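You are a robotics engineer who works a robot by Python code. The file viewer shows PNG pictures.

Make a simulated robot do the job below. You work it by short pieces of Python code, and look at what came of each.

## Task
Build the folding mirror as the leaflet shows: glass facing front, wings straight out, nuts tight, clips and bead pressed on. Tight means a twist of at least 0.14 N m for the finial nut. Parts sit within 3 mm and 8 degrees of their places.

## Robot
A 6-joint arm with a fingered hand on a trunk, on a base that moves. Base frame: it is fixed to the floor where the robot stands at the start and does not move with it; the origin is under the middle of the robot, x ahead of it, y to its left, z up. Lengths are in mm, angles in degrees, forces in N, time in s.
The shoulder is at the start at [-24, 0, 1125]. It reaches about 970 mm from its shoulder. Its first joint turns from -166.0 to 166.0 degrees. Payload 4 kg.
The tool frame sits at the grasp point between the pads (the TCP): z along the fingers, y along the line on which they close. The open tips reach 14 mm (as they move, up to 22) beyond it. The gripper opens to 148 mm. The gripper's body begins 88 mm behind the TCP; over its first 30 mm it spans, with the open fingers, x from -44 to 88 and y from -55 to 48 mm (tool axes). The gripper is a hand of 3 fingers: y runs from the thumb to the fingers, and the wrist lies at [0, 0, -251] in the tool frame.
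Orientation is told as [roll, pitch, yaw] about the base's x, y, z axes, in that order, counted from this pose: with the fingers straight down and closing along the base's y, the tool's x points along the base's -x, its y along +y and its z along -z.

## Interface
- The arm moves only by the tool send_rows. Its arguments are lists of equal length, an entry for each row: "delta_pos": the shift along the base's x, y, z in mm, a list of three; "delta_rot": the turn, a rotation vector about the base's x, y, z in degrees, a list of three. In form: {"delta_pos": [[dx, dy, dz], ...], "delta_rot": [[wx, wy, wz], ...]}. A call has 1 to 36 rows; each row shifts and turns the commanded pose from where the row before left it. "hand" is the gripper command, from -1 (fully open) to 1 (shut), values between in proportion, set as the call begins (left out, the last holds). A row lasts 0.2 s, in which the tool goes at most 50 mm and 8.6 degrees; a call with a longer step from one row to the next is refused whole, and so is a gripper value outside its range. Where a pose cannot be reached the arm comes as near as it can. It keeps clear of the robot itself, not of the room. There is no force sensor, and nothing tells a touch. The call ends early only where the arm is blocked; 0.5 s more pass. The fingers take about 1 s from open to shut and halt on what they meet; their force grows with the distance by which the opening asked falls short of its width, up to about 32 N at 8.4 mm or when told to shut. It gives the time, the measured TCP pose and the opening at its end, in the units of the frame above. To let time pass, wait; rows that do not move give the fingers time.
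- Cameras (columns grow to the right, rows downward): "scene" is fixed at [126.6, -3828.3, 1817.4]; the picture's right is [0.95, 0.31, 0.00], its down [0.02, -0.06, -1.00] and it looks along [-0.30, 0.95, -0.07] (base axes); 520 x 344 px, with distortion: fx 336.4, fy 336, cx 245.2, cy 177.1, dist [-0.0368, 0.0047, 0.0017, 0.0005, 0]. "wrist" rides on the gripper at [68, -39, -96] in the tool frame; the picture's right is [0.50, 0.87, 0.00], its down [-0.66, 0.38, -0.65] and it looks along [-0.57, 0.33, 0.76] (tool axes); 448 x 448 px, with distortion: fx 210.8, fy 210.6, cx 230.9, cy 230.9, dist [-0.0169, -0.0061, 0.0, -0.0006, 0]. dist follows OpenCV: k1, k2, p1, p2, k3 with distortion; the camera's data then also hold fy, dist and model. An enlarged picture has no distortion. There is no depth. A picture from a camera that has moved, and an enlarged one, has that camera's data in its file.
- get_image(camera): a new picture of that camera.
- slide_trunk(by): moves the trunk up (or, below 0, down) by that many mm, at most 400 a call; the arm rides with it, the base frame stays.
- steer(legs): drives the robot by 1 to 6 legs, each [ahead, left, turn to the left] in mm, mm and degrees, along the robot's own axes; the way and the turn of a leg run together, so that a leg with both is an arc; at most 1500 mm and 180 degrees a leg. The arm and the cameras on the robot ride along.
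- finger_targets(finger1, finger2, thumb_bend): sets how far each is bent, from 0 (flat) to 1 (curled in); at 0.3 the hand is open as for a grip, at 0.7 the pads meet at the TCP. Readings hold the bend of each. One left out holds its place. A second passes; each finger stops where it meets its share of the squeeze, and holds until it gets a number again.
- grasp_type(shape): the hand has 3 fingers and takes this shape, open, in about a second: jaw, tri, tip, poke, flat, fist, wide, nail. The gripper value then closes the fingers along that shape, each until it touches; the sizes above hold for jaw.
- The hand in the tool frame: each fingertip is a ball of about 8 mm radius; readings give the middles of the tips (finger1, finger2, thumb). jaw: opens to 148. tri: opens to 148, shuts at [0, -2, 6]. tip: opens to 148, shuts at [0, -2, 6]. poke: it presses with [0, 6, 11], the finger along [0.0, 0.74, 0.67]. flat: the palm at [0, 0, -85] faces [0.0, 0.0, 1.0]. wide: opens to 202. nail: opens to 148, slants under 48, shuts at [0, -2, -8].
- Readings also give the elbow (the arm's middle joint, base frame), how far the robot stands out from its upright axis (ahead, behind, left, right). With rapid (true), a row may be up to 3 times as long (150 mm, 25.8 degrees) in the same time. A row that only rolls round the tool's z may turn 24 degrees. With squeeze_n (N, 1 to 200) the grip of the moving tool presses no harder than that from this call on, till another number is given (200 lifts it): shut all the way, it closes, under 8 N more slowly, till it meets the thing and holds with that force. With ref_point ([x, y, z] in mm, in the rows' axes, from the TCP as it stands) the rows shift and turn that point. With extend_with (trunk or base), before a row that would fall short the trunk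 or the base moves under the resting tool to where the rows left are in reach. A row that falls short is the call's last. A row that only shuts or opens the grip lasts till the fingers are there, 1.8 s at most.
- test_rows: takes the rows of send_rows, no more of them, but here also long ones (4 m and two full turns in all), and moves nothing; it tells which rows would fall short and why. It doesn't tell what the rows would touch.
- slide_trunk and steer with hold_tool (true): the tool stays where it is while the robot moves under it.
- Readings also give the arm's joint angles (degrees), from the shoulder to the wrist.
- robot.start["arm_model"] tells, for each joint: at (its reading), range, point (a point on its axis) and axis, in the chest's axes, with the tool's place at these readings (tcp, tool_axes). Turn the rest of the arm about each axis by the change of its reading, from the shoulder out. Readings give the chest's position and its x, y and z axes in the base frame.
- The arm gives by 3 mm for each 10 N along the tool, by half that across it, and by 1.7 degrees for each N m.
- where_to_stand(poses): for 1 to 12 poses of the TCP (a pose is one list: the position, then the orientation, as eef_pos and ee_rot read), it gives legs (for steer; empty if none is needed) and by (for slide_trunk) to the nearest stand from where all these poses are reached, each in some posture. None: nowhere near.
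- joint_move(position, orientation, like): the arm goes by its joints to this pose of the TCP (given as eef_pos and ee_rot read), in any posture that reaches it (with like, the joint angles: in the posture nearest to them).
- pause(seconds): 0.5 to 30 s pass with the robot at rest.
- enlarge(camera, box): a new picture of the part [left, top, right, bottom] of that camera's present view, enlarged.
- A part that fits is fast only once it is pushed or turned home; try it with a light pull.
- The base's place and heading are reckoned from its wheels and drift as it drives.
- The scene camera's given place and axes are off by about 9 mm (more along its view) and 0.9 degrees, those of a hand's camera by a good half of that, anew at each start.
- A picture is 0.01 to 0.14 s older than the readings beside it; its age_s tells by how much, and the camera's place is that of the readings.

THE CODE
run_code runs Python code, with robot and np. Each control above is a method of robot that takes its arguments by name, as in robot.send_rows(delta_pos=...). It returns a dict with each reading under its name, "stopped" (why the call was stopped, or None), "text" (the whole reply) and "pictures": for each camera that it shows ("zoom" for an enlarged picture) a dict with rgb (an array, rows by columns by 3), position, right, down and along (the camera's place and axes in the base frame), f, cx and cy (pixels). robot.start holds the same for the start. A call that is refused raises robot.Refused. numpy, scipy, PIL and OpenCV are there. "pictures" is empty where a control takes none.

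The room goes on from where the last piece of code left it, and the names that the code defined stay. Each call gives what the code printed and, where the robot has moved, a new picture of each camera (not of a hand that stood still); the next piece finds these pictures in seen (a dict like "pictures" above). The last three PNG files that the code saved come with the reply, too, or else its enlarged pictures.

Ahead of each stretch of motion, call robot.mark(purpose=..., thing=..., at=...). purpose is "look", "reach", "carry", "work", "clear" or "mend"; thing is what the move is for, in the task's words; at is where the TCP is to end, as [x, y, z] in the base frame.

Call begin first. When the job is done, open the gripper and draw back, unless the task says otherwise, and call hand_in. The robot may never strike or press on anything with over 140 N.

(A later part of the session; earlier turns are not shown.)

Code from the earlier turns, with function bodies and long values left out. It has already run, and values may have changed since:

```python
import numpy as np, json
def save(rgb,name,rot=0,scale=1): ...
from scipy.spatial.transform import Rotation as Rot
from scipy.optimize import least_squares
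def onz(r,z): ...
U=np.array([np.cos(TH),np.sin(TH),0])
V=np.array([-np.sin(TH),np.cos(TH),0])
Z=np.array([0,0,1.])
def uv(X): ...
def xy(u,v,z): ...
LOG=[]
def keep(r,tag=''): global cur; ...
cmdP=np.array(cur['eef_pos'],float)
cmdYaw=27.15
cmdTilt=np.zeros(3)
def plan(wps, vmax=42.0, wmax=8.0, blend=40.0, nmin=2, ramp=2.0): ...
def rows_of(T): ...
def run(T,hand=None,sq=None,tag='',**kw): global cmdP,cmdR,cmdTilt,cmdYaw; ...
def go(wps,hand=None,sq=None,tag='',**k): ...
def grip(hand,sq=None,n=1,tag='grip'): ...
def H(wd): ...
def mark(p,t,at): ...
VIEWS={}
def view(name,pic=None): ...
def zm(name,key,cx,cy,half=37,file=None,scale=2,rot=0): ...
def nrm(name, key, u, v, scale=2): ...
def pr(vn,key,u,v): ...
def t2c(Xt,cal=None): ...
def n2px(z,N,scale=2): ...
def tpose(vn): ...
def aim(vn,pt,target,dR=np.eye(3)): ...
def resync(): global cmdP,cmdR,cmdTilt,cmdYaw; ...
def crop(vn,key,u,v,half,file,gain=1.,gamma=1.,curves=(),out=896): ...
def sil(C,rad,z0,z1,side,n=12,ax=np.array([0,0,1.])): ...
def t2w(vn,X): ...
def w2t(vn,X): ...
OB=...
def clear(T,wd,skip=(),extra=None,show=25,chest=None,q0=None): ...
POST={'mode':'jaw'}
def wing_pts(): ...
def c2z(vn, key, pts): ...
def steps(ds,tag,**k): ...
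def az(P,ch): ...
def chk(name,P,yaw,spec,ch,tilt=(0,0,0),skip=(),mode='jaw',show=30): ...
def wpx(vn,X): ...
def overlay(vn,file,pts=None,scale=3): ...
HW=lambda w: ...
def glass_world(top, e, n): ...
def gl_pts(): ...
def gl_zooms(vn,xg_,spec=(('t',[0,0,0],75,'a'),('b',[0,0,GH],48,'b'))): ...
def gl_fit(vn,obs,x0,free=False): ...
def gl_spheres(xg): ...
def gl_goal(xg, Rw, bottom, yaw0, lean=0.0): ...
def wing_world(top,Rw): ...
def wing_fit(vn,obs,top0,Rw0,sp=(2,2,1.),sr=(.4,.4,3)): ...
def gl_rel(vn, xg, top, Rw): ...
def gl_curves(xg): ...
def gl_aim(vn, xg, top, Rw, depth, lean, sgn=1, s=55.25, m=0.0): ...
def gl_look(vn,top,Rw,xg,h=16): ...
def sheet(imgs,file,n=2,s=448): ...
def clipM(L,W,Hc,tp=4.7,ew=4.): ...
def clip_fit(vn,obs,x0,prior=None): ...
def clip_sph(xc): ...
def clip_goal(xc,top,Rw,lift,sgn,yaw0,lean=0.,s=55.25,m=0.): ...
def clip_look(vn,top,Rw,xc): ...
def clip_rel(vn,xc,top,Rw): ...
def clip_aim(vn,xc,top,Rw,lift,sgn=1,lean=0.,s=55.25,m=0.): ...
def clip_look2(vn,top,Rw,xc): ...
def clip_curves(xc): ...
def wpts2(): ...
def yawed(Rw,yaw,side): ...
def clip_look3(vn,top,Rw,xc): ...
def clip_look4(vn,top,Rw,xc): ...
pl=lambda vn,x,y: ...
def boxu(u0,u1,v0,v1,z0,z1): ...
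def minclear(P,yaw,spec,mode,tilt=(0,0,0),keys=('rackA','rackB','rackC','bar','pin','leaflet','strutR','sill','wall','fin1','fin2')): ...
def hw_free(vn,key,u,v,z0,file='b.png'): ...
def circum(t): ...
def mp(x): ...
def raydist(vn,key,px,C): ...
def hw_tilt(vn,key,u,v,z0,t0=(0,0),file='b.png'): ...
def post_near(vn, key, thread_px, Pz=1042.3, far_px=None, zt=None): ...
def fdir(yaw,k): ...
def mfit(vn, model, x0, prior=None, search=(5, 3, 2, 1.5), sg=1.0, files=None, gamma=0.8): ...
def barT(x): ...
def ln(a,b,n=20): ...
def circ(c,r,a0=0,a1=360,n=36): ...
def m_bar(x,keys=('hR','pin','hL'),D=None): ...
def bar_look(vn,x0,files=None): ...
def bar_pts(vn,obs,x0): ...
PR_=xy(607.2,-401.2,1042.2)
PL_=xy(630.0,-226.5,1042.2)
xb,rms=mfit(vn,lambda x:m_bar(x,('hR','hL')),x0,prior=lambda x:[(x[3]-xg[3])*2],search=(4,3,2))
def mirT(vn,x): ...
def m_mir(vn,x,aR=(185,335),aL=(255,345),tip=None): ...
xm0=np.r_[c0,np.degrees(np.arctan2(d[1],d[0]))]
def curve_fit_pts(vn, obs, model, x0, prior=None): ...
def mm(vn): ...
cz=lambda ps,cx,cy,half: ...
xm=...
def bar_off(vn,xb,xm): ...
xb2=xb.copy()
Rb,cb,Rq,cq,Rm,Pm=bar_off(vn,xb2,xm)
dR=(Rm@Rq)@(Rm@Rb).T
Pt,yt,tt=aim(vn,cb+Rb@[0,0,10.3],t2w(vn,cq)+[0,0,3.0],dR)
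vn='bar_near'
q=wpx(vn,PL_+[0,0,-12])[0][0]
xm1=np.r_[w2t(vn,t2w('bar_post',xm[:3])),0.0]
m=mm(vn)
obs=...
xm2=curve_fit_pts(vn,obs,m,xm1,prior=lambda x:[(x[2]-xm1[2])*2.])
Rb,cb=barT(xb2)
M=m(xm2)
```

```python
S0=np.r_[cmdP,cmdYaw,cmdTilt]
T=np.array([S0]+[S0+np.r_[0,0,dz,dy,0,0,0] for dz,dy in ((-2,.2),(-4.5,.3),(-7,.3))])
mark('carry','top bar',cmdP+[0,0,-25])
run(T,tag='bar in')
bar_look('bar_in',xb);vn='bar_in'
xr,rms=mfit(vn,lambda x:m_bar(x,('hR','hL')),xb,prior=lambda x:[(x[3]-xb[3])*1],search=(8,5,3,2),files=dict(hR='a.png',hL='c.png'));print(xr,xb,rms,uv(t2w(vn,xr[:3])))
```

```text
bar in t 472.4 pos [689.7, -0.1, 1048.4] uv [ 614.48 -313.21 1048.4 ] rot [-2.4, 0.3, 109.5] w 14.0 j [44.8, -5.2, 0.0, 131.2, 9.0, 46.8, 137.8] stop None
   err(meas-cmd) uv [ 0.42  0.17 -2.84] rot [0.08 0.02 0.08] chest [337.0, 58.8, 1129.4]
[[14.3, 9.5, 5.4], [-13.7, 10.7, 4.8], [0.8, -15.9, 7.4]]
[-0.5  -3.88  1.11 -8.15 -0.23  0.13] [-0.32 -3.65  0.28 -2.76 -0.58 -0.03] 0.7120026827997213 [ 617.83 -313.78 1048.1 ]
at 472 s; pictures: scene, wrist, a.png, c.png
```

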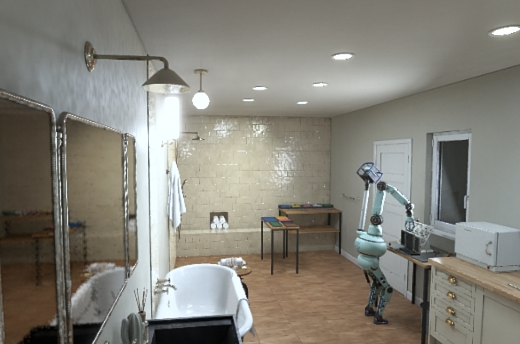

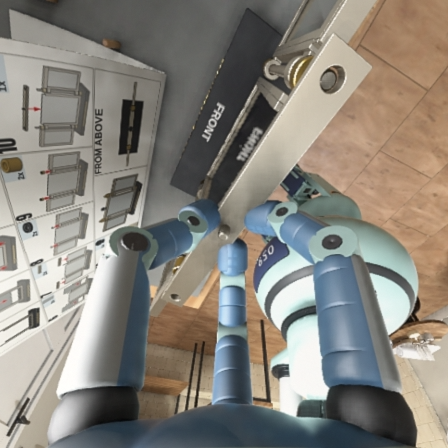

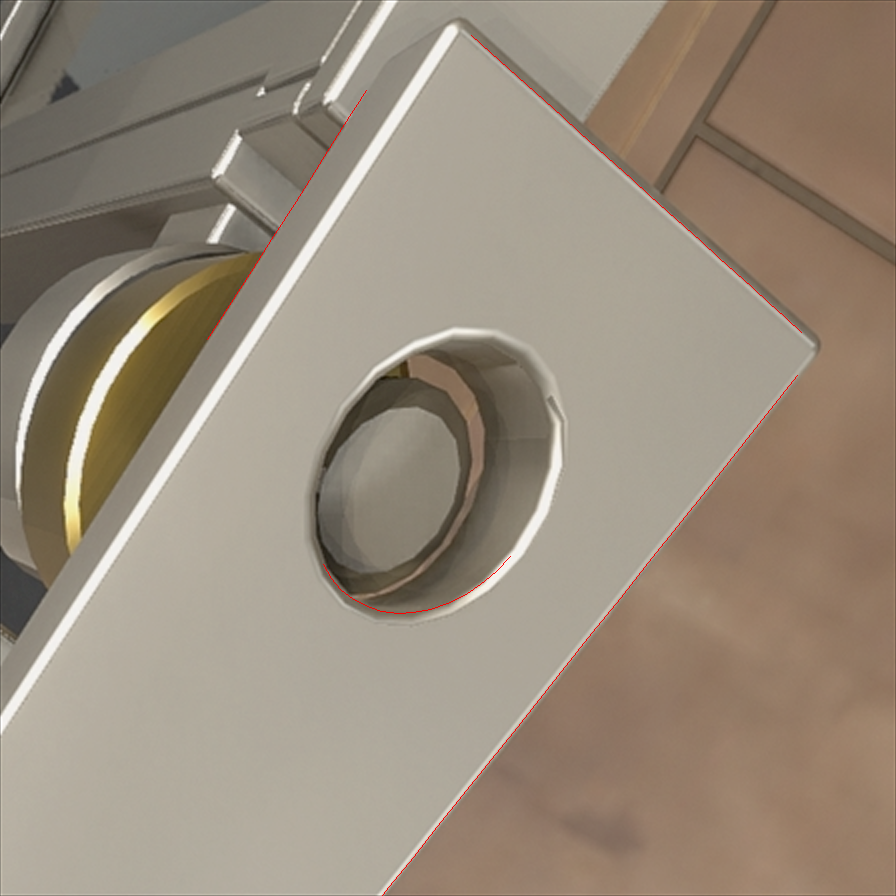

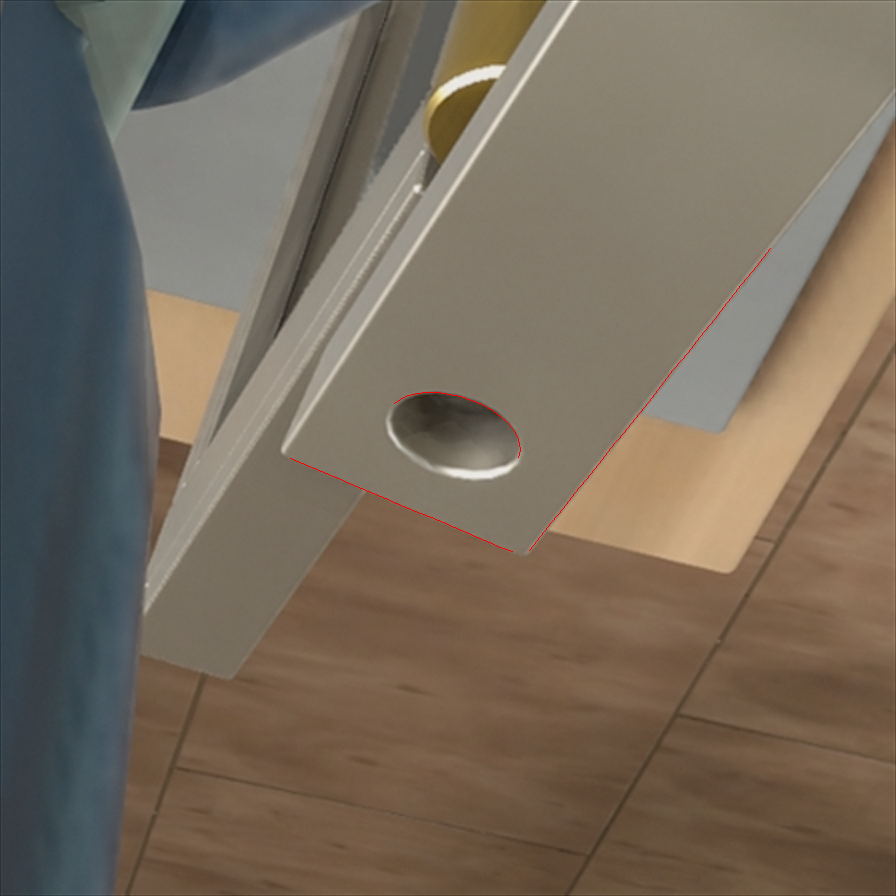

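```python
Rb,cb=barT(xr);Rm,Pm=tpose(vn)
ax=Rm@Rb[:,0];dR=Rot.from_rotvec(ax*np.radians(3.0)).as_matrix()
pt=cb+Rb@[0,0,5.15];cw=t2w(vn,pt);print('world roll',np.degrees(np.arcsin((Rm@Rb[:,1])[2])),'->',np.degrees(np.arcsin((dR@Rm@Rb[:,1])[2])))
Pt,yt,tt=aim(vn,pt,cw+[0,0,-12],dR);print(uv(Pt),yt,tt)
go([(Pt,yt,tt)],tag='bar low',vmax=4)
bar_look('bar_low',xr);vn='bar_low'
xr2,rms=mfit(vn,lambda x:m_bar(x,('hR','hL')),xr,prior=lambda x:[(x[3]-xr[3])*.3],search=(8,5,3,2),files=dict(hR='a.png',hL='c.png'));print(xr2,rms,uv(t2w(vn,xr2[:3])));save(VIEWS[vn]['zs']['pin']['rgb'],'b.png',scale=2)
```

```text
world roll 5.6893122613971245 -> 2.6893195389694933
[ 613.75 -313.34 1039.05] -250.57950227565658 [ 1.43 -5.21  0.  ]
bar low t 474.0 pos [688.3, -1.9, 1037.0] uv [ 612.42 -314.17 1037.  ] rot [-5.2, 0.4, 109.6] w 14.2 j [46.0, -5.3, 0.0, 133.9, 12.4, 42.5, 133.9] stop None
   err(meas-cmd) uv [-1.33 -0.84 -2.05] rot [-0.08  0.18  0.2 ] chest [336.8, 58.7, 1129.4]
[[13.4, 8.1, 4.9], [-14.8, 7.1, 4.6], [-0.4, -17.0, 7.9]]
[ -0.81  -5.11   0.15 -13.18   0.25   0.08] 0.4348404147960835 [ 618.01 -313.4  1038.23]
at 474 s; pictures: scene, wrist, a.png, c.png, b.png
```

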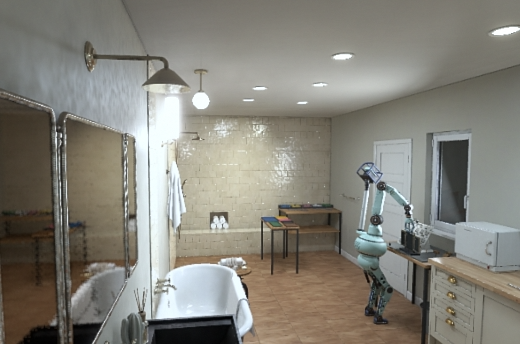

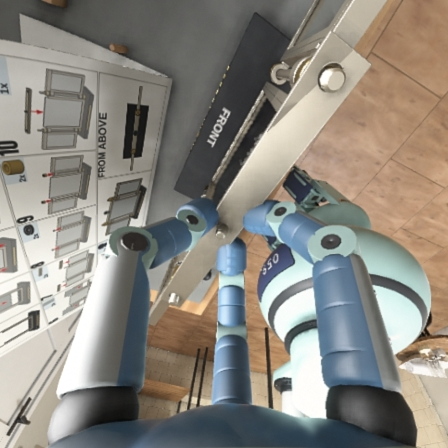

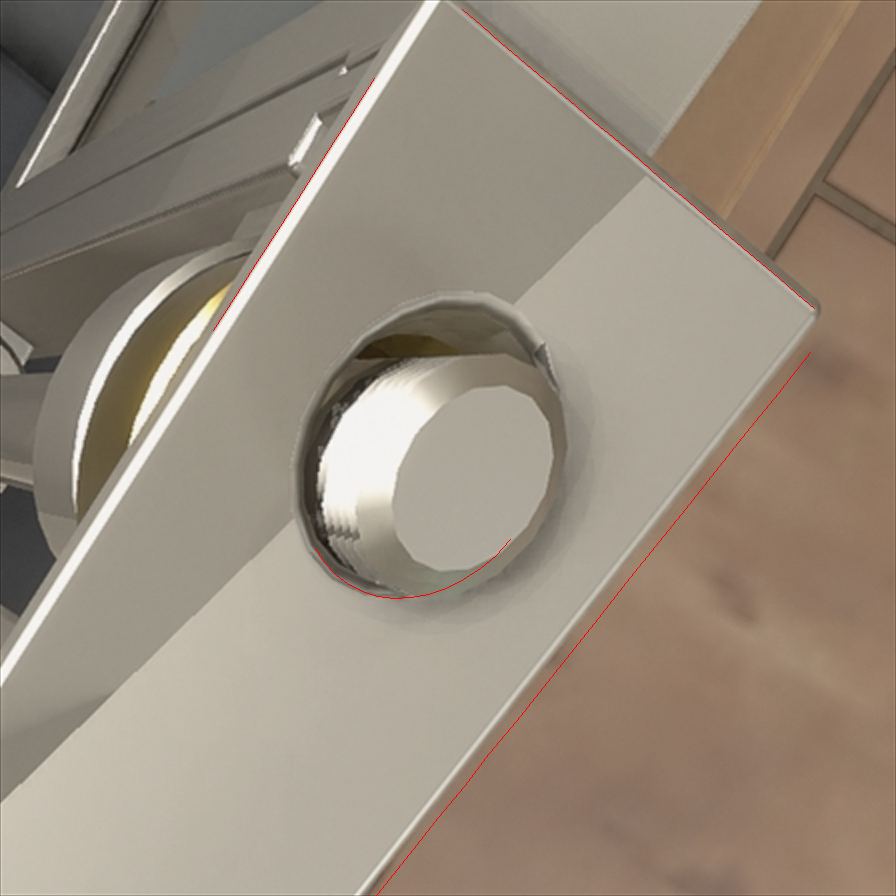

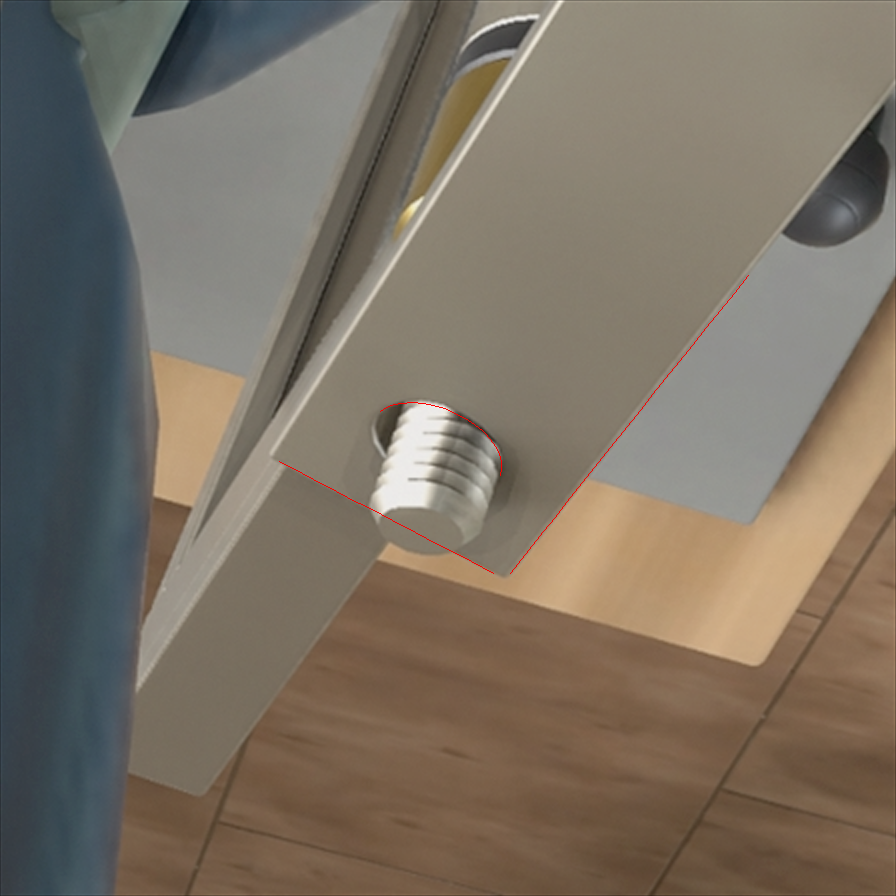

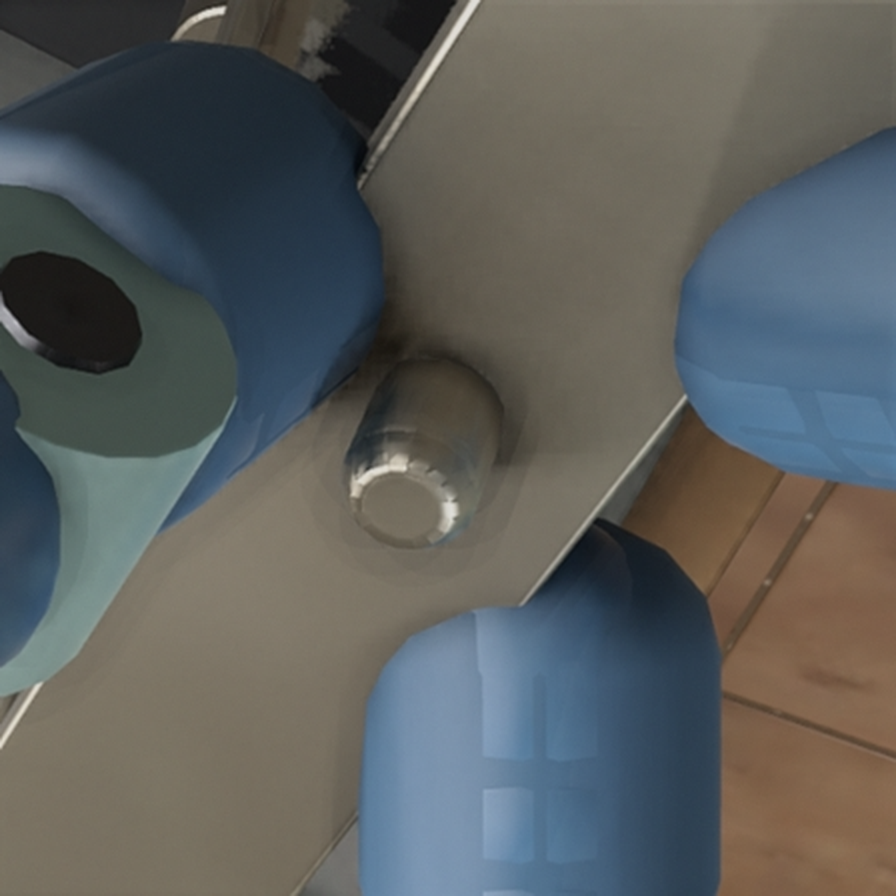

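```python
steps([[0,0,-2],[0,0,-4]],'bar low2')
mark('clear','top bar',cmdP)
grip(H(46),None,1,'bar rel')
bar_look('bar_rel',np.r_[-.6,-4.5,3.5,-5.2,.2,0]);vn='bar_rel'
xr3,rms=mfit(vn,lambda x:m_bar(x,('hR','hL')),np.r_[-.6,-4.5,3.5,-5.2,.2,0],prior=lambda x:[(x[3]+5.2)*.3],search=(14,8,5,3,2),files=dict(hR='a.png',hL='c.png'));print(xr3,rms,uv(t2w(vn,xr3[:3])));save(VIEWS[vn]['zs']['pin']['rgb'],'b.png',scale=2)
```

```text
bar low2 t 474.6 pos [688.8, -1.1, 1034.2] uv [ 613.23 -313.69 1034.2 ] rot [-5.2, 0.4, 109.6] w 14.2 j [46.0, -4.8, 0.0, 134.3, 12.7, 41.6, 133.7] stop None
   err(meas-cmd) uv [-0.52 -0.35 -0.85] rot [-0.08  0.18  0.2 ] chest [336.9, 58.8, 1129.4]
bar rel t 475.8 pos [688.9, -1.1, 1034.3] uv [ 613.32 -313.73 1034.3 ] rot [-5.2, 0.4, 109.6] w 46.5 j [46.0, -4.9, 0.0, 134.3, 12.6, 41.6, 133.7] stop None
   err(meas-cmd) uv [-0.43 -0.4  -0.75] rot [-0.08  0.18  0.2 ] chest [336.9, 58.8, 1129.4]
[[26.6, 16.1, 5.9], [-27.7, 16.9, 5.4], [-0.2, -32.4, 5.8]]
[-0.34 -4.6   3.58 -5.23 -0.52  0.08] 0.5425290136275982 [ 618.06 -314.17 1030.6 ]
at 476 s; pictures: scene, wrist, a.png, c.png, b.png
```

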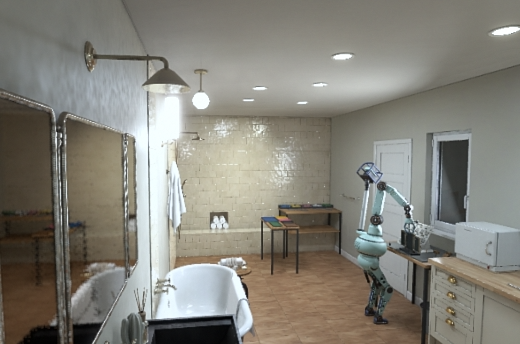

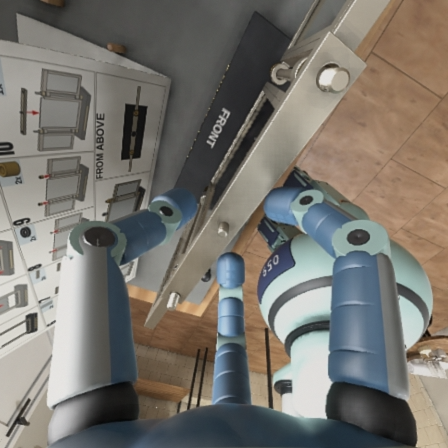

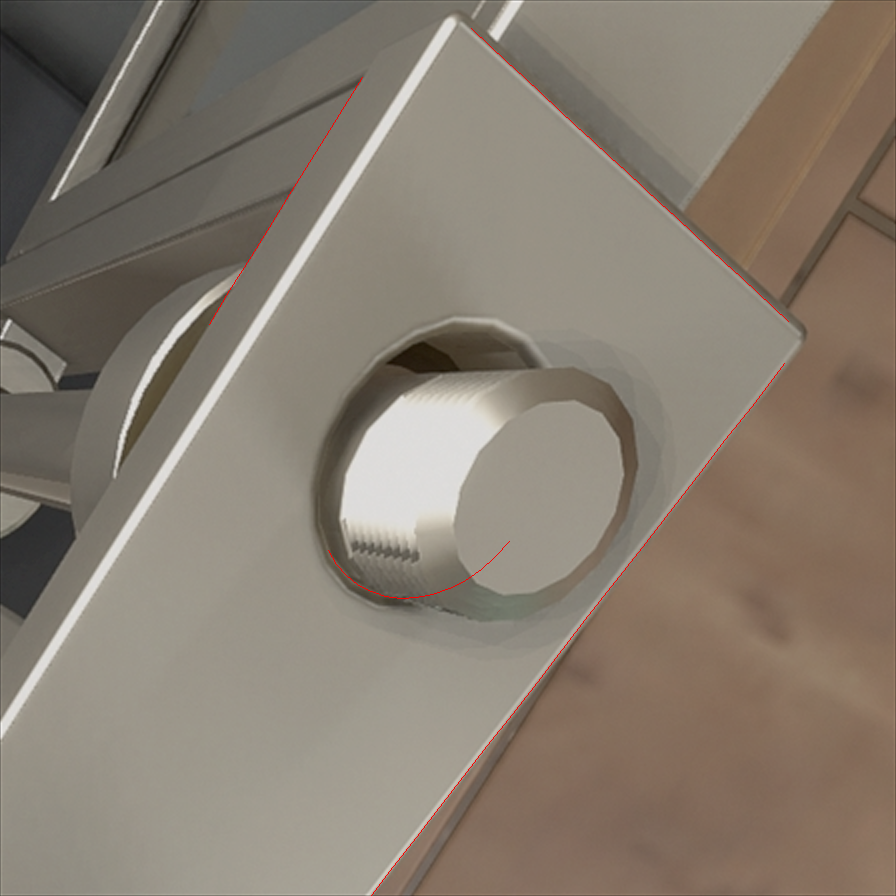

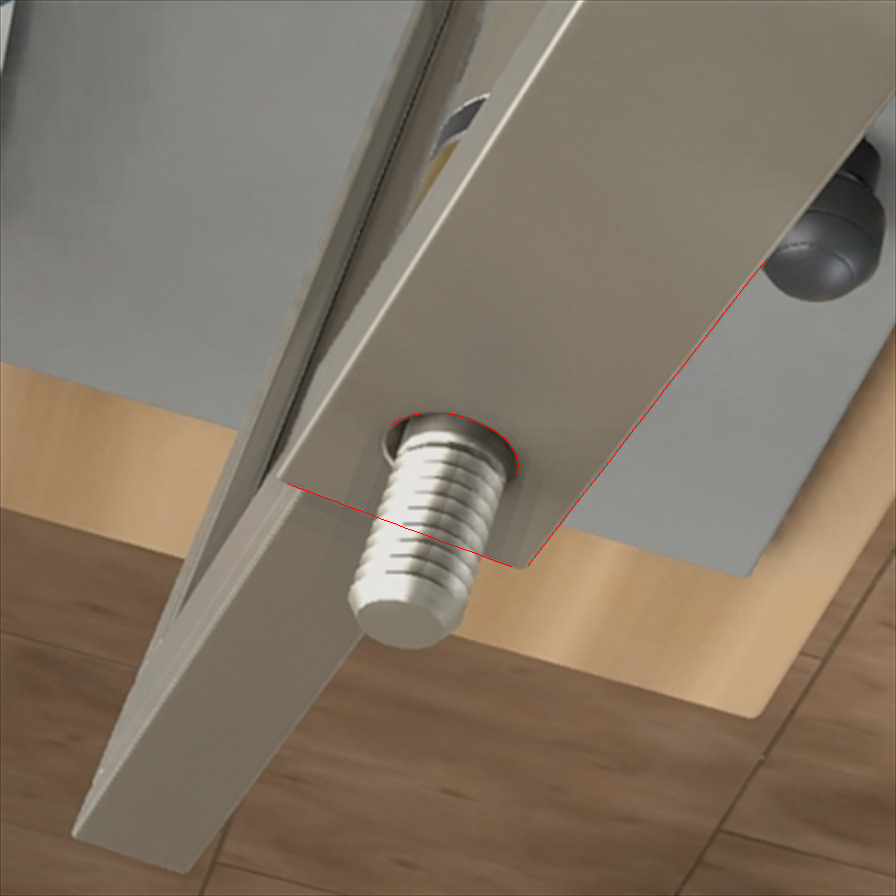

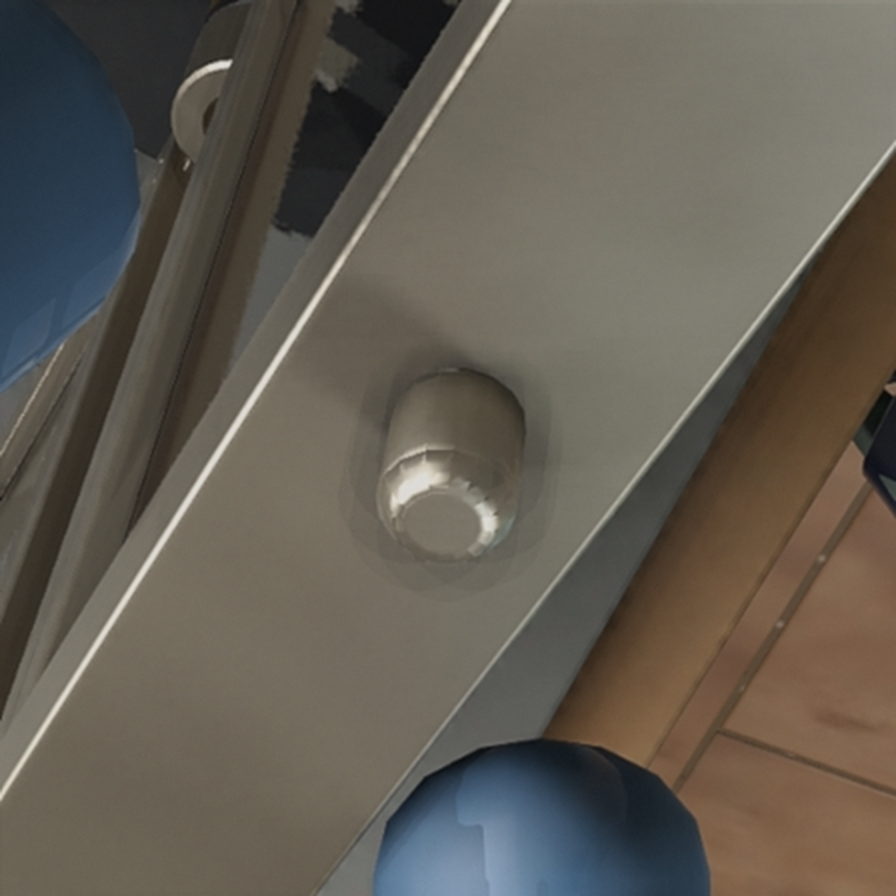

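```python
print([(t,r['robot x, y, heading'],r['chest position']) for t,r in LOG if 'to B' in t or 'steer' in t or 'base' in t.lower()][:20])
print(cur['robot x, y, heading'],cur['stands out'],cur['chest position'])
print([(t,r['chest position'],r['chest axes']) for t,r in LOG if t=='over sp3'])
save(VIEWS['wa1_hov2']['zs']['f1']['rgb'] if 'f1' in VIEWS['wa1_hov2']['zs'] else VIEWS['wa1_hov']['zs']['f1']['rgb'],'a.png',scale=2)
save(VIEWS['gB_down']['zs']['f1']['rgb'],'b.png',scale=2)
```

```text
[('steer', [378.6, -211.8, 27.2], [328.8, -233.9, 1129.6]), ('steer', [502.9, -145.5, 27.1], [455.6, -169.0, 1130.5]), ('over base', [503.3, -145.3, 27.1], [455.3, -169.1, 1130.4]), ('to B 1', [535.8, -235.2, 27.4], [488.6, -261.1, 1129.4]), ('steer B', [382.3, 83.6, 28.0], [337.9, 59.6, 1128.2])]
[382.3, 83.7, 28.0] [295.0, 278.0, 331.0, 316.0] [336.9, 58.8, 1129.4]
[('over sp3', [488.5, -261.0, 1129.4], [[0.8812, 0.4539, -0.1322], [-0.4579, 0.889, 0.0], [0.1175, 0.0606, 0.9912]])]
at 476 s; pictures: a.png, b.png
```

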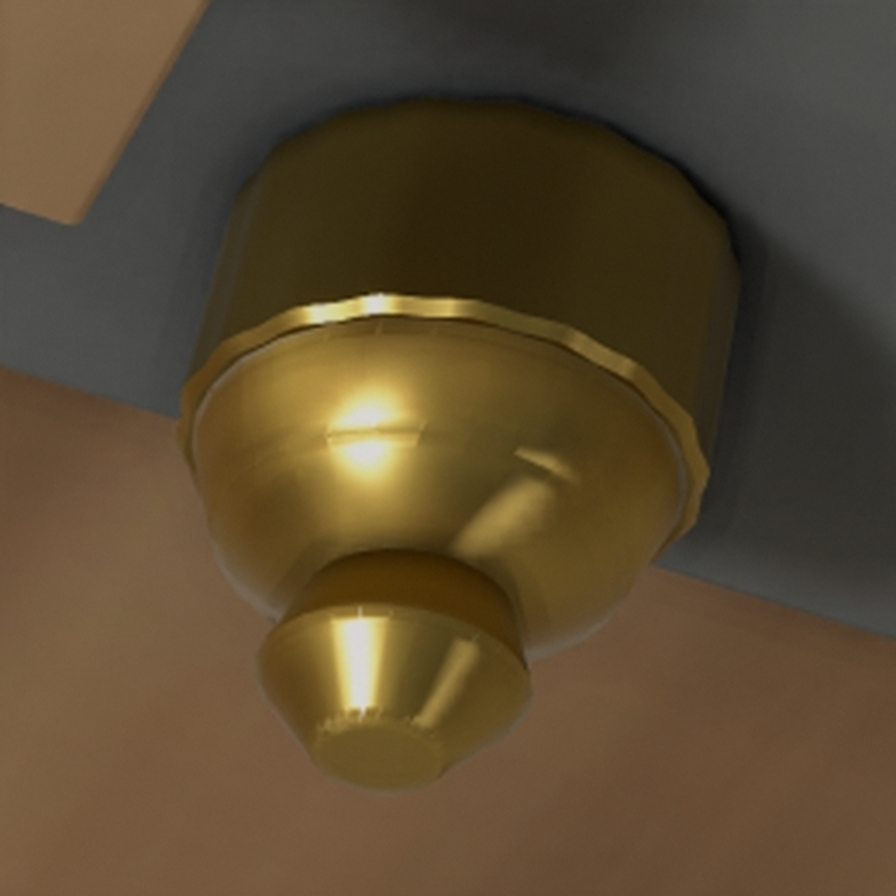

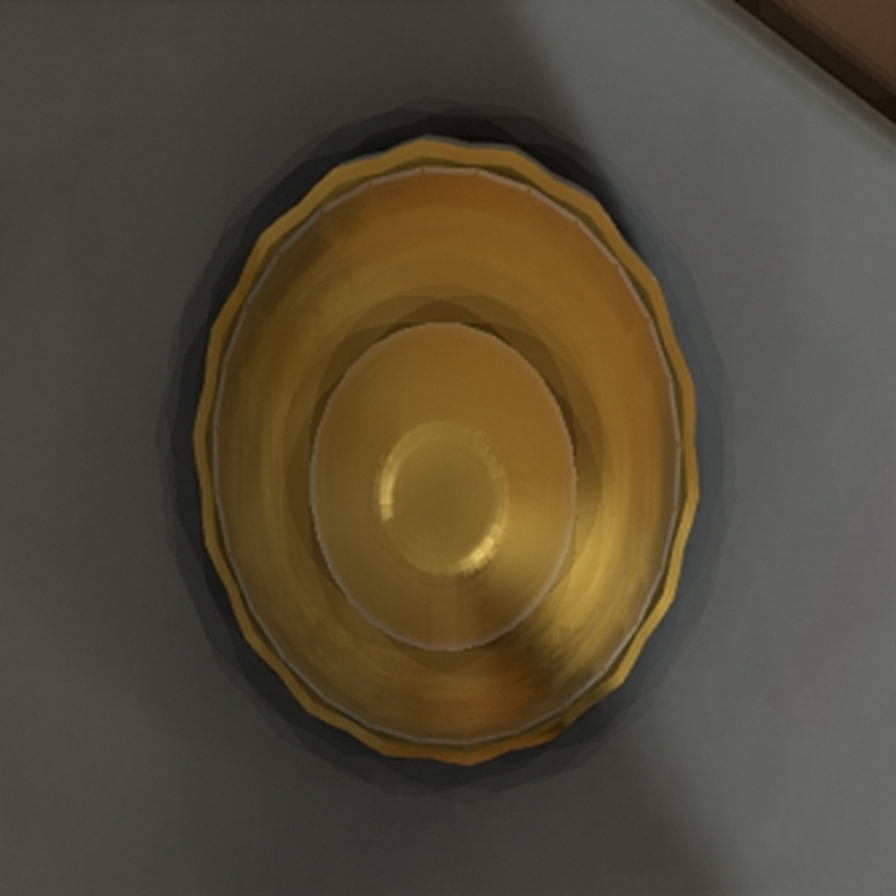

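```python
vn='wa1_hov2' if 'f1' in VIEWS['wa1_hov2']['zs'] else 'wa1_hov';print(vn)
def m_fin(x):
    C=x[:3];R_,h,ht,rk,hk=x[3:8];ax=tpose(vn)[0].T@(-Z)
    a=np.cross(ax,[0,1.,0]);a/=np.linalg.norm(a);b=np.cross(ax,a);t=np.linspace(0,2*np.pi,90)
    cc=lambda z,r:C-ax*z+r*(np.outer(np.cos(t),a)+np.outer(np.sin(t),b))
    return dict(bot=cc(0.2,R_),ring=cc(h,R_),top=cc(ht,2.7),knob=cc(hk,rk))
C0=w2t(vn,xy(910,-596,814));
obs=[('bot','f1',[(260,162),(340,112),(430,98),(520,101),(600,125),(680,170),(725,220)],1),('ring','f1',[(178,430),(205,370),(290,312),(380,294),(480,305),(570,330),(640,372),(690,420),(708,480)],1),
     ('top','f1',[(313,745),(345,782),(395,789),(443,768),(420,722),(360,712)],.6),('knob','f1',[(258,655),(290,617),(370,604),(460,622),(520,665),(532,695)],.6)]
xf=curve_fit_pts(vn,obs,m_fin,np.r_[C0,12,11,28,5.5,24],prior=lambda x:[(t2w(vn,x[:3])[2]-814)*5])
print(uv(t2w(vn,xf[:3])))
chA=(np.array([488.5,-261.0,1129.4]),np.array([[0.8812, 0.4539, -0.1322], [-0.4579, 0.889, 0.0], [0.1175, 0.0606, 0.9912]]).T)
for dv in (0,20,40):
    ch=(chA[0]+V*dv,chA[1])
    for nm,P in dict(f1=xy(910,-596,829),f2=xy(999.5,-593,829),pR=xy(607,-401,1046),pL=xy(630,-226.5,1046),bead=xy(565,-25,840)).items():
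        chk(nm,P,-60,40,ch,skip=('fin1','fin2','bar','pin','bead','postR','postL'))
```

```text
wa1_hov2
fit [-124.37    5.59   50.35   12.88   12.4    28.71    6.46   25.  ] res [ 0.1 -0.2  0.4 -0.3  0.1  0.  -0.2 -0.   1.1 -0.4 -1.   0.2  0.1  0.8 -0.1 -0.5 -1.3 -1.  -0.8 -1.2 -1.6 -1.4 -0.1 -0.8 -0.1  0.2  0.4  0.1  0. ]
[ 911.54 -596.75  814.01]
f1         err 0.0 [ 14.  47.   0.  85.   3.  41. -19.] {'rackB': (19, 'finger')}
f2         err 0.0 [ 12.  59.   0.  57.   2.  56. -16.] {'sill': (-3, 'body'), 'wall': (27, 'body')}
pR         err 0.0 [-12. -16.   0. 140.  -2.  48.  11.] {'frame': (23, 'finger'), 'glass': (13, 'finger'), 'wR': (16, 'finger')}
pL         err 0.0 [-41.   0.   0. 125.  -7.  49.  42.] {'frame': (25, 'finger'), 'glass': (17, 'finger'), 'wL': (13, 'finger')}
bead       err 0.0 [-62.  39.   0. 109. -14.  30.  72.] {}
f1         err 0.0 [ 16.  47.   0.  84.   3.  42. -21.] {'rackB': (19, 'finger')}
f2         err 0.0 [ 14.  60.   0.  55.   2.  57. -18.] {'sill': (-3, 'body'), 'wall': (27, 'arm')}
pR         err 0.0 [ -8. -16.   0. 141.  -1.  48.   6.] {'frame': (23, 'finger'), 'glass': (13, 'finger'), 'wR': (16, 'finger')}
pL         err 0.0 [-39.  -2.   0. 127.  -6.  49.  40.] {'frame': (25, 'finger'), 'glass': (17, 'finger'), 'wL': (13, 'finger')}
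bead       err 0.0 [-61.  37.   0. 112. -15.  27.  71.] {}
f1         err 0.0 [ 18.  48.   0.  82.   3.  43. -23.] {'rackB': (19, 'finger')}
f2         err 0.0 [ 16.  61.   0.  53.   2.  59. -19.] {'sill': (-3, 'body'), 'wall': (26, 'arm')}
pR         err 0.0 [ -3. -16.   0. 141.  -1.  48.   0.] {'frame': (23, 'finger'), 'glass': (13, 'finger'), 'wR': (16, 'finger')}
pL         err 0.0 [-36.  -3.   0. 129.  -6.  49.  37.] {'frame': (25, 'finger'), 'glass': (17, 'finger'), 'wL': (13, 'finger')}
bead       err 0.0 [-60.  36.   0. 116. -16.  25.  71.] {}
at 476 s; pictures: none, as the robot has not moved
```

```python
P1=cmdP+[0,0,55]+U*25
mark('clear','top bar',P1)
go([(cmdP+[0,0,30],None,np.array(cmdTilt)*.6),(P1,-240,(0,0,0))],tag='clear bar',vmax=25,blend=20)
bx,by,bh=cur['robot x, y, heading'];tgt=np.array([535.8,-235.2])+V[:2]*15
d=tgt-[bx,by];c,s=np.cos(np.radians(bh)),np.sin(np.radians(bh));leg=[float(d@[c,s]),float(d@[-s,c]),27.4-bh];print(leg)
mark('reach','finial nut',cmdP+np.r_[d,0])
r=keep(robot.steer(legs=[leg]),'steer A');print(r['text'])
```

```text
clear bar t 477.3 pos [711.8, 8.5, 1087.4] uv [ 638.08 -315.58 1087.4 ] rot [0.1, 0.1, 120.1] w 46.6 j [41.6, -4.7, 0.0, 122.6, 5.9, 56.5, 133.3] stop None
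   err(meas-cmd) uv [-0.67 -2.24 -2.65] rot [-0.14  0.04  0.1 ] chest [337.0, 58.7, 1129.4]
[-13.831945012730142, -338.6851039792788, -0.6000000000000014]
steer A t 481.0 pos [859.3, -295.0, 1088.1] uv [ 631.71 -652.96 1088.1 ] rot [0.1, 0.1, 120.0] w 46.6 j [41.7, -4.7, 0.0, 122.7, 5.9, 56.5, 133.3] stop None
t: 481.0
eef_pos: [859.3, -295.0, 1088.1]
ee_rot: [0.1, 0.1, 120.0]
gripper_width: 46.6
shape: jaw
bend: [0.57, 0.58, 0.57]
fingertips: [[26.9, 14.6, 6.7], [-27.1, 14.7, 6.6], [-0.2, -30.2, 6.5]]
joint angles: [41.7, -4.7, 0.0, 122.7, 5.9, 56.5, 133.3]
elbow: [564.4, -207.8, 1498.2]
trunk travel left (down, up): [-275.0, 42.0]
robot x, y, heading: [531.0, -220.3, 27.8]
stands out: [325.0, 278.0, 331.0, 313.0]
chest position: [485.1, -243.2, 1128.9]
chest axes: [[0.8763, 0.4632, -0.1324], [-0.4673, 0.8841, -0.0002], [0.117, 0.0621, 0.9912]]
at 481 s; pictures: scene, wrist
```

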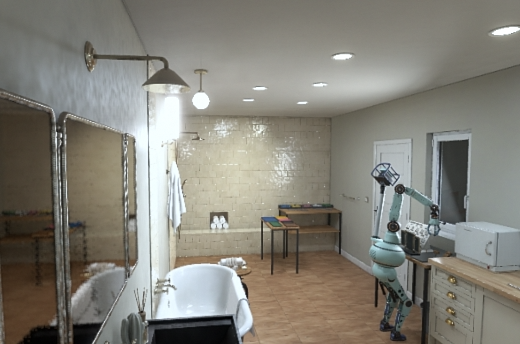

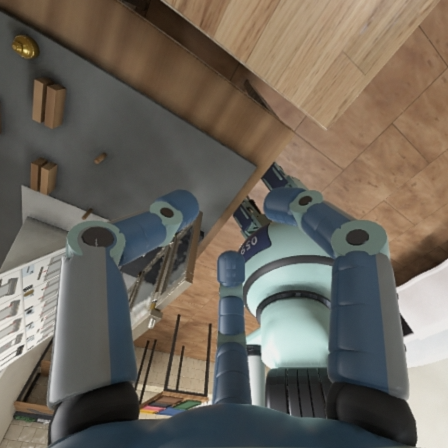

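```python
resync();chN=(np.array(cur['chest position']),np.array(cur['chest axes']).T);print(cmdYaw,cmdTilt)
v=view('A2');v['sp']=(1.5,.2);vn='A2'
zm(vn,'f1',37,46,37,'a.png');zm(vn,'d2',100,158,37,'b.png');zm(vn,'m',155,315,37,'c.png')
for nm,key,X in (('f1','f1',xy(911.5,-596.7,842.7)),('d2','d2',xy(787,-492.5,846)),('pR','m',PR_),('pL','m',PL_)):
    print(nm,n2px(VIEWS[vn]['zs'][key],t2c(w2t(vn,X)[None]),2))
```

```text
-240.0000872665069 [-0.14  0.04  0.  ]
f1 [[258.8  422.81]]
d2 [[440.17 482.63]]
pR [[424.96 582.14]]
pL [[-86.54 980.54]]
at 481 s; pictures: a.png, b.png, c.png
```

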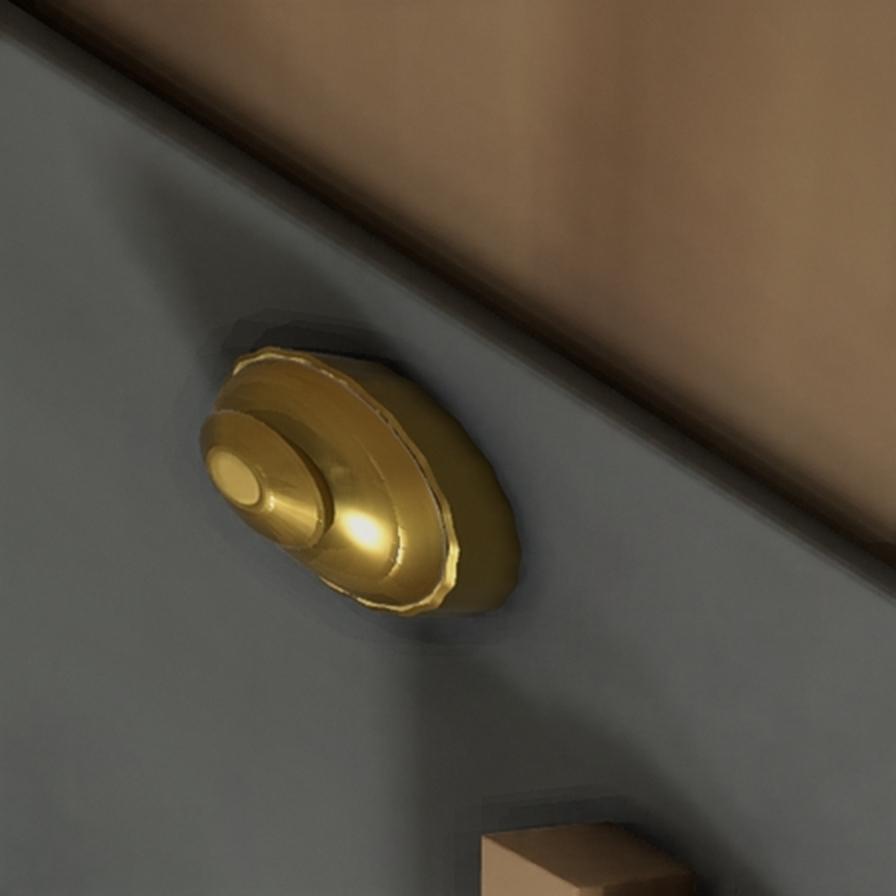

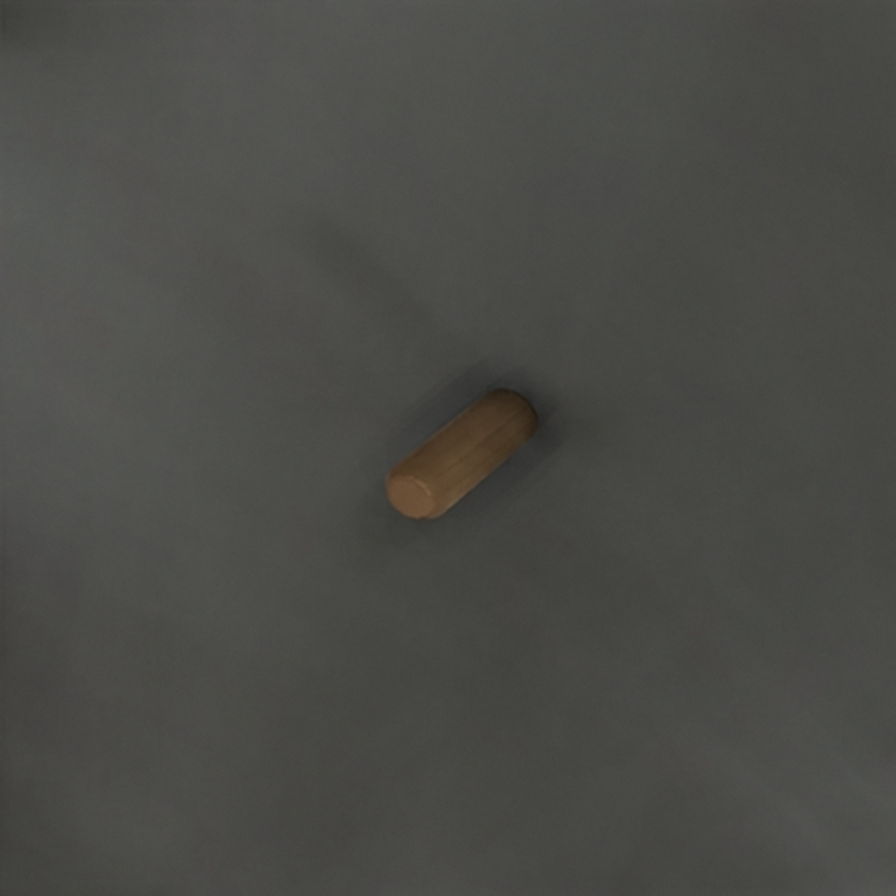

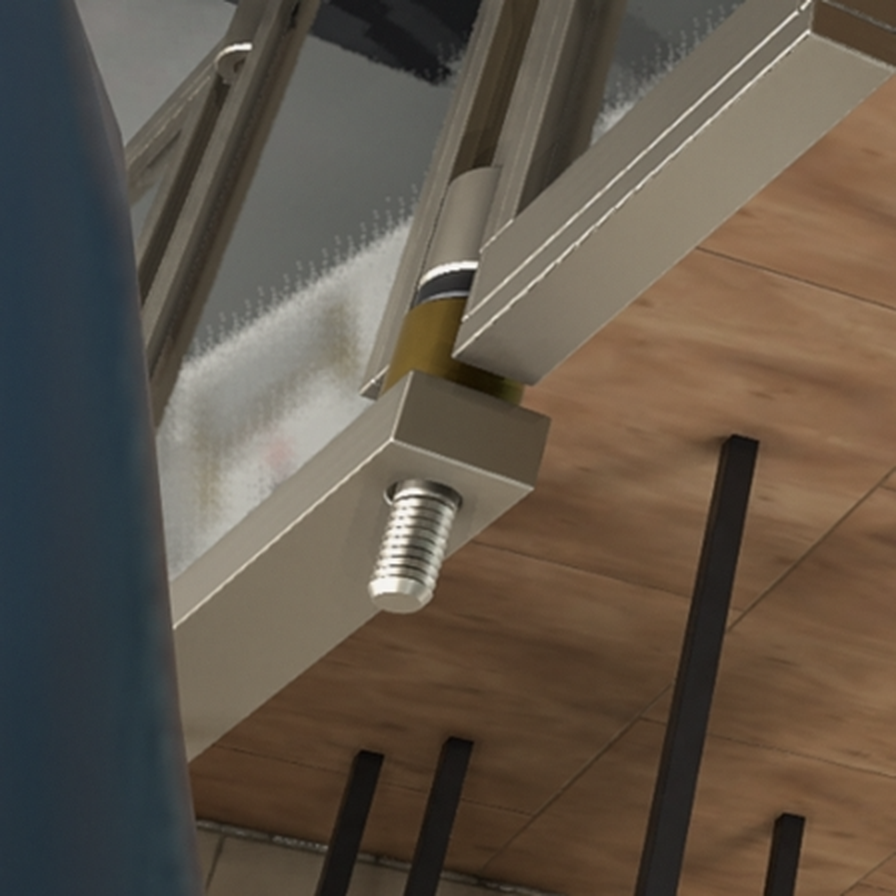

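```python
F1=onz(pr(vn,'f1',234,478),842.7);D2=onz(pr(vn,'d2',411,495),846);PRn=onz(pr(vn,'m',400,602),1042.2)
print(uv(F1),uv(D2),uv(PRn),uv(PR_))
POST['mode']='jaw'
for yaw in (-150,-120,-90,-60): chk('f1',np.r_[F1[:2],829],yaw,44,chN,skip=('fin1','bar','pin'),show=45)
for yaw in (-200,0,60,100,110,120): chk('pR',np.r_[PRn[:2],1055],yaw,44,chN,skip=('fin1','bar','pin'),show=45)
```

```text
[ 914.31 -588.96  842.7 ] [ 790.12 -488.39  846.  ] [ 608.04 -394.35 1042.2 ] [ 607.2 -401.2 1042.2]
f1         err 0.0 [16. 47.  0. 84.  3. 42. 70.] {'sill': (32, 'cam'), 'rackB': (14, 'finger'), 'fin2': (23, 'finger')}
f1         err 0.0 [16. 47.  0. 84.  3. 42. 40.] {'rackB': (-5, 'finger'), 'fin2': (18, 'finger')}
f1         err 0.0 [16. 47.  0. 84.  3. 42. 10.] {'rackB': (-8, 'finger'), 'fin2': (28, 'finger')}
f1         err 0.0 [ 16.  47.   0.  84.   3.  42. -20.] {'rackB': (12, 'finger'), 'rackC': (41, 'finger'), 'fin2': (41, 'finger')}
pR         err 0.0 [ -9. -18.   0. 140.  -2.  50. 148.] {'frame': (34, 'finger'), 'glass': (26, 'finger'), 'postR': (11, 'finger'), 'wR': (22, 'finger')}
pR         err 0.0 [ -9. -18.   0. 140.  -2.  50. -52.] {'frame': (33, 'finger'), 'glass': (25, 'finger'), 'postR': (11, 'finger'), 'wR': (22, 'finger')}
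pR         err 0.0 [  -9.  -18.    0.  140.   -2.   50. -112.] {'frame': (32, 'finger'), 'glass': (21, 'finger'), 'postR': (13, 'finger'), 'wR': (25, 'finger')}
pR         err 0.0 [  -9.  -18.    0.  140.   -2.   50. -152.] {'frame': (32, 'finger'), 'glass': (21, 'finger'), 'postR': (11, 'finger'), 'wR': (24, 'finger')}
pR         err 0.0 [  -9.  -18.    0.  140.   -2.   50. -162.] {'frame': (32, 'finger'), 'glass': (23, 'finger'), 'postR': (10, 'finger'), 'wR': (23, 'finger')}
pR         err 0.0 [  -9.  -18.    0.  140.   -2.   50. -172.] {'frame': (33, 'finger'), 'glass': (25, 'finger'), 'postR': (11, 'finger'), 'wR': (22, 'finger')}
at 481 s; pictures: none, as the robot has not moved
```

```python
sh=U*2+V*6
OB['bar']=(np.r_[((PR_+PL_)/2)[:2],1025.1],np.array([10,98.5,5.3]),Rot.from_euler('z',19.4,degrees=True).as_matrix())
OB['pin']=(np.r_[((PR_+PL_)/2)[:2],1035],np.array([3.5,3.5,4.7]),np.eye(3))
for k in OB: OB[k]=(OB[k][0]+sh,)+tuple(OB[k][1:])
PR_=PR_+sh;PL_=PL_+sh
Pg=np.r_[F1[:2],831.0];Ph=Pg+[0,0,40]
wps=[(xy(800,-620,1040),-150,(0,0,0)),(Ph+[0,0,50]-U*8,-70),(Ph,-45)]
T=plan(wps,blend=70,wmax=13,vmax=40);clear(T,46,chest=chN,q0=cur['joint angles'],show=45)
dp,dr=rows_of(T);print(robot.test_rows(delta_pos=dp.tolist(),delta_rot=dr.tolist())['text'])
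```

```text
clearance {'appl': (3.2, 2.0, 'cam'), 'fin1': (18.8, 18.0, 'finger'), 'rackB': (31.1, 18.0, 'finger')} rows 18 | q min [ 16.  -5.   0.  85.   3.  45. -35.] max [ 42.  42.   0. 123.   6.  57. 133.]
every row is in reach
fingertips at the last pose, as now bent (base frame): [[1073.0, -80.0, 865.0], [1111.0, -118.0, 865.0], [1060.0, -132.0, 865.0]]
at 481 s; pictures: scene, wrist
```

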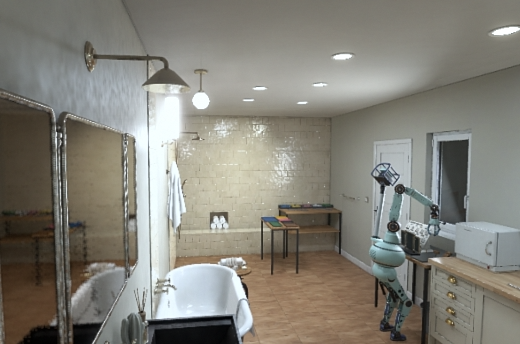

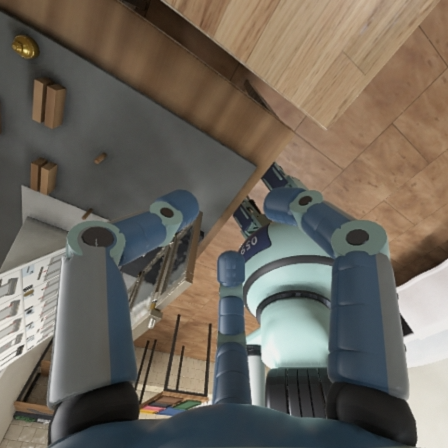

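```python
c,h,Rb=OB['appl'];print(uv(c),h);c,h,Rb=OB['counter'];print(uv(c),h)
wps=[(xy(690,-590,1085),-205,(0,0,0)),(xy(820,-570,1020),-130),(Ph+[0,0,50]-U*8,-70),(Ph,-45)]
T=plan(wps,blend=70,wmax=13,vmax=40);clear(T,46,chest=chN,q0=cur['joint angles'],show=45)
```

```text
[  903.5 -1011.5  1040. ] [171.5 282.5 160. ]
[  796. -1103.   440.] [279. 391. 440.]
clearance {'appl': (17.4, 1.5, 'cam'), 'fin1': (18.8, 18.0, 'finger'), 'rackB': (31.1, 18.0, 'finger')} rows 18 | q min [ 16.  -5.   0.  85.   3.  45. -35.] max [ 42.  42.   0. 123.   6.  57. 133.]
at 481 s; pictures: none, as the robot has not moved
```

```python
mark('reach','finial nut',Pg)
r=run(T,hand=H(42),sq=12,tag='over fin1',rapid=True)
v=view('f1_hov');v['sp']=(1.5,.2);vn='f1_hov'
q=wpx(vn,np.r_[F1[:2],828])[0][0];print(q);zm(vn,'f',q[0],q[1],40,'a.png')
q=wpx(vn,xy(1001.5,-587,828))[0][0];print(q);zm(vn,'f2',q[0],q[1],37,'b.png')
```

```text
over fin1 t 485.1 pos [1081.5, -110.8, 869.8] uv [ 913.32 -589.71  869.8 ] rot [-0.3, 0.0, -45.1] w 41.5 j [16.1, 42.6, 0.0, 84.6, 2.8, 45.7, -35.0] stop None
   err(meas-cmd) uv [-0.98 -0.76 -1.2 ] rot [-0.21  0.21 -0.1 ] chest [485.1, -243.7, 1128.9]
[232.33 195.61]
[294.03 252.21]
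at 485 s; pictures: scene, wrist, a.png, b.png
```

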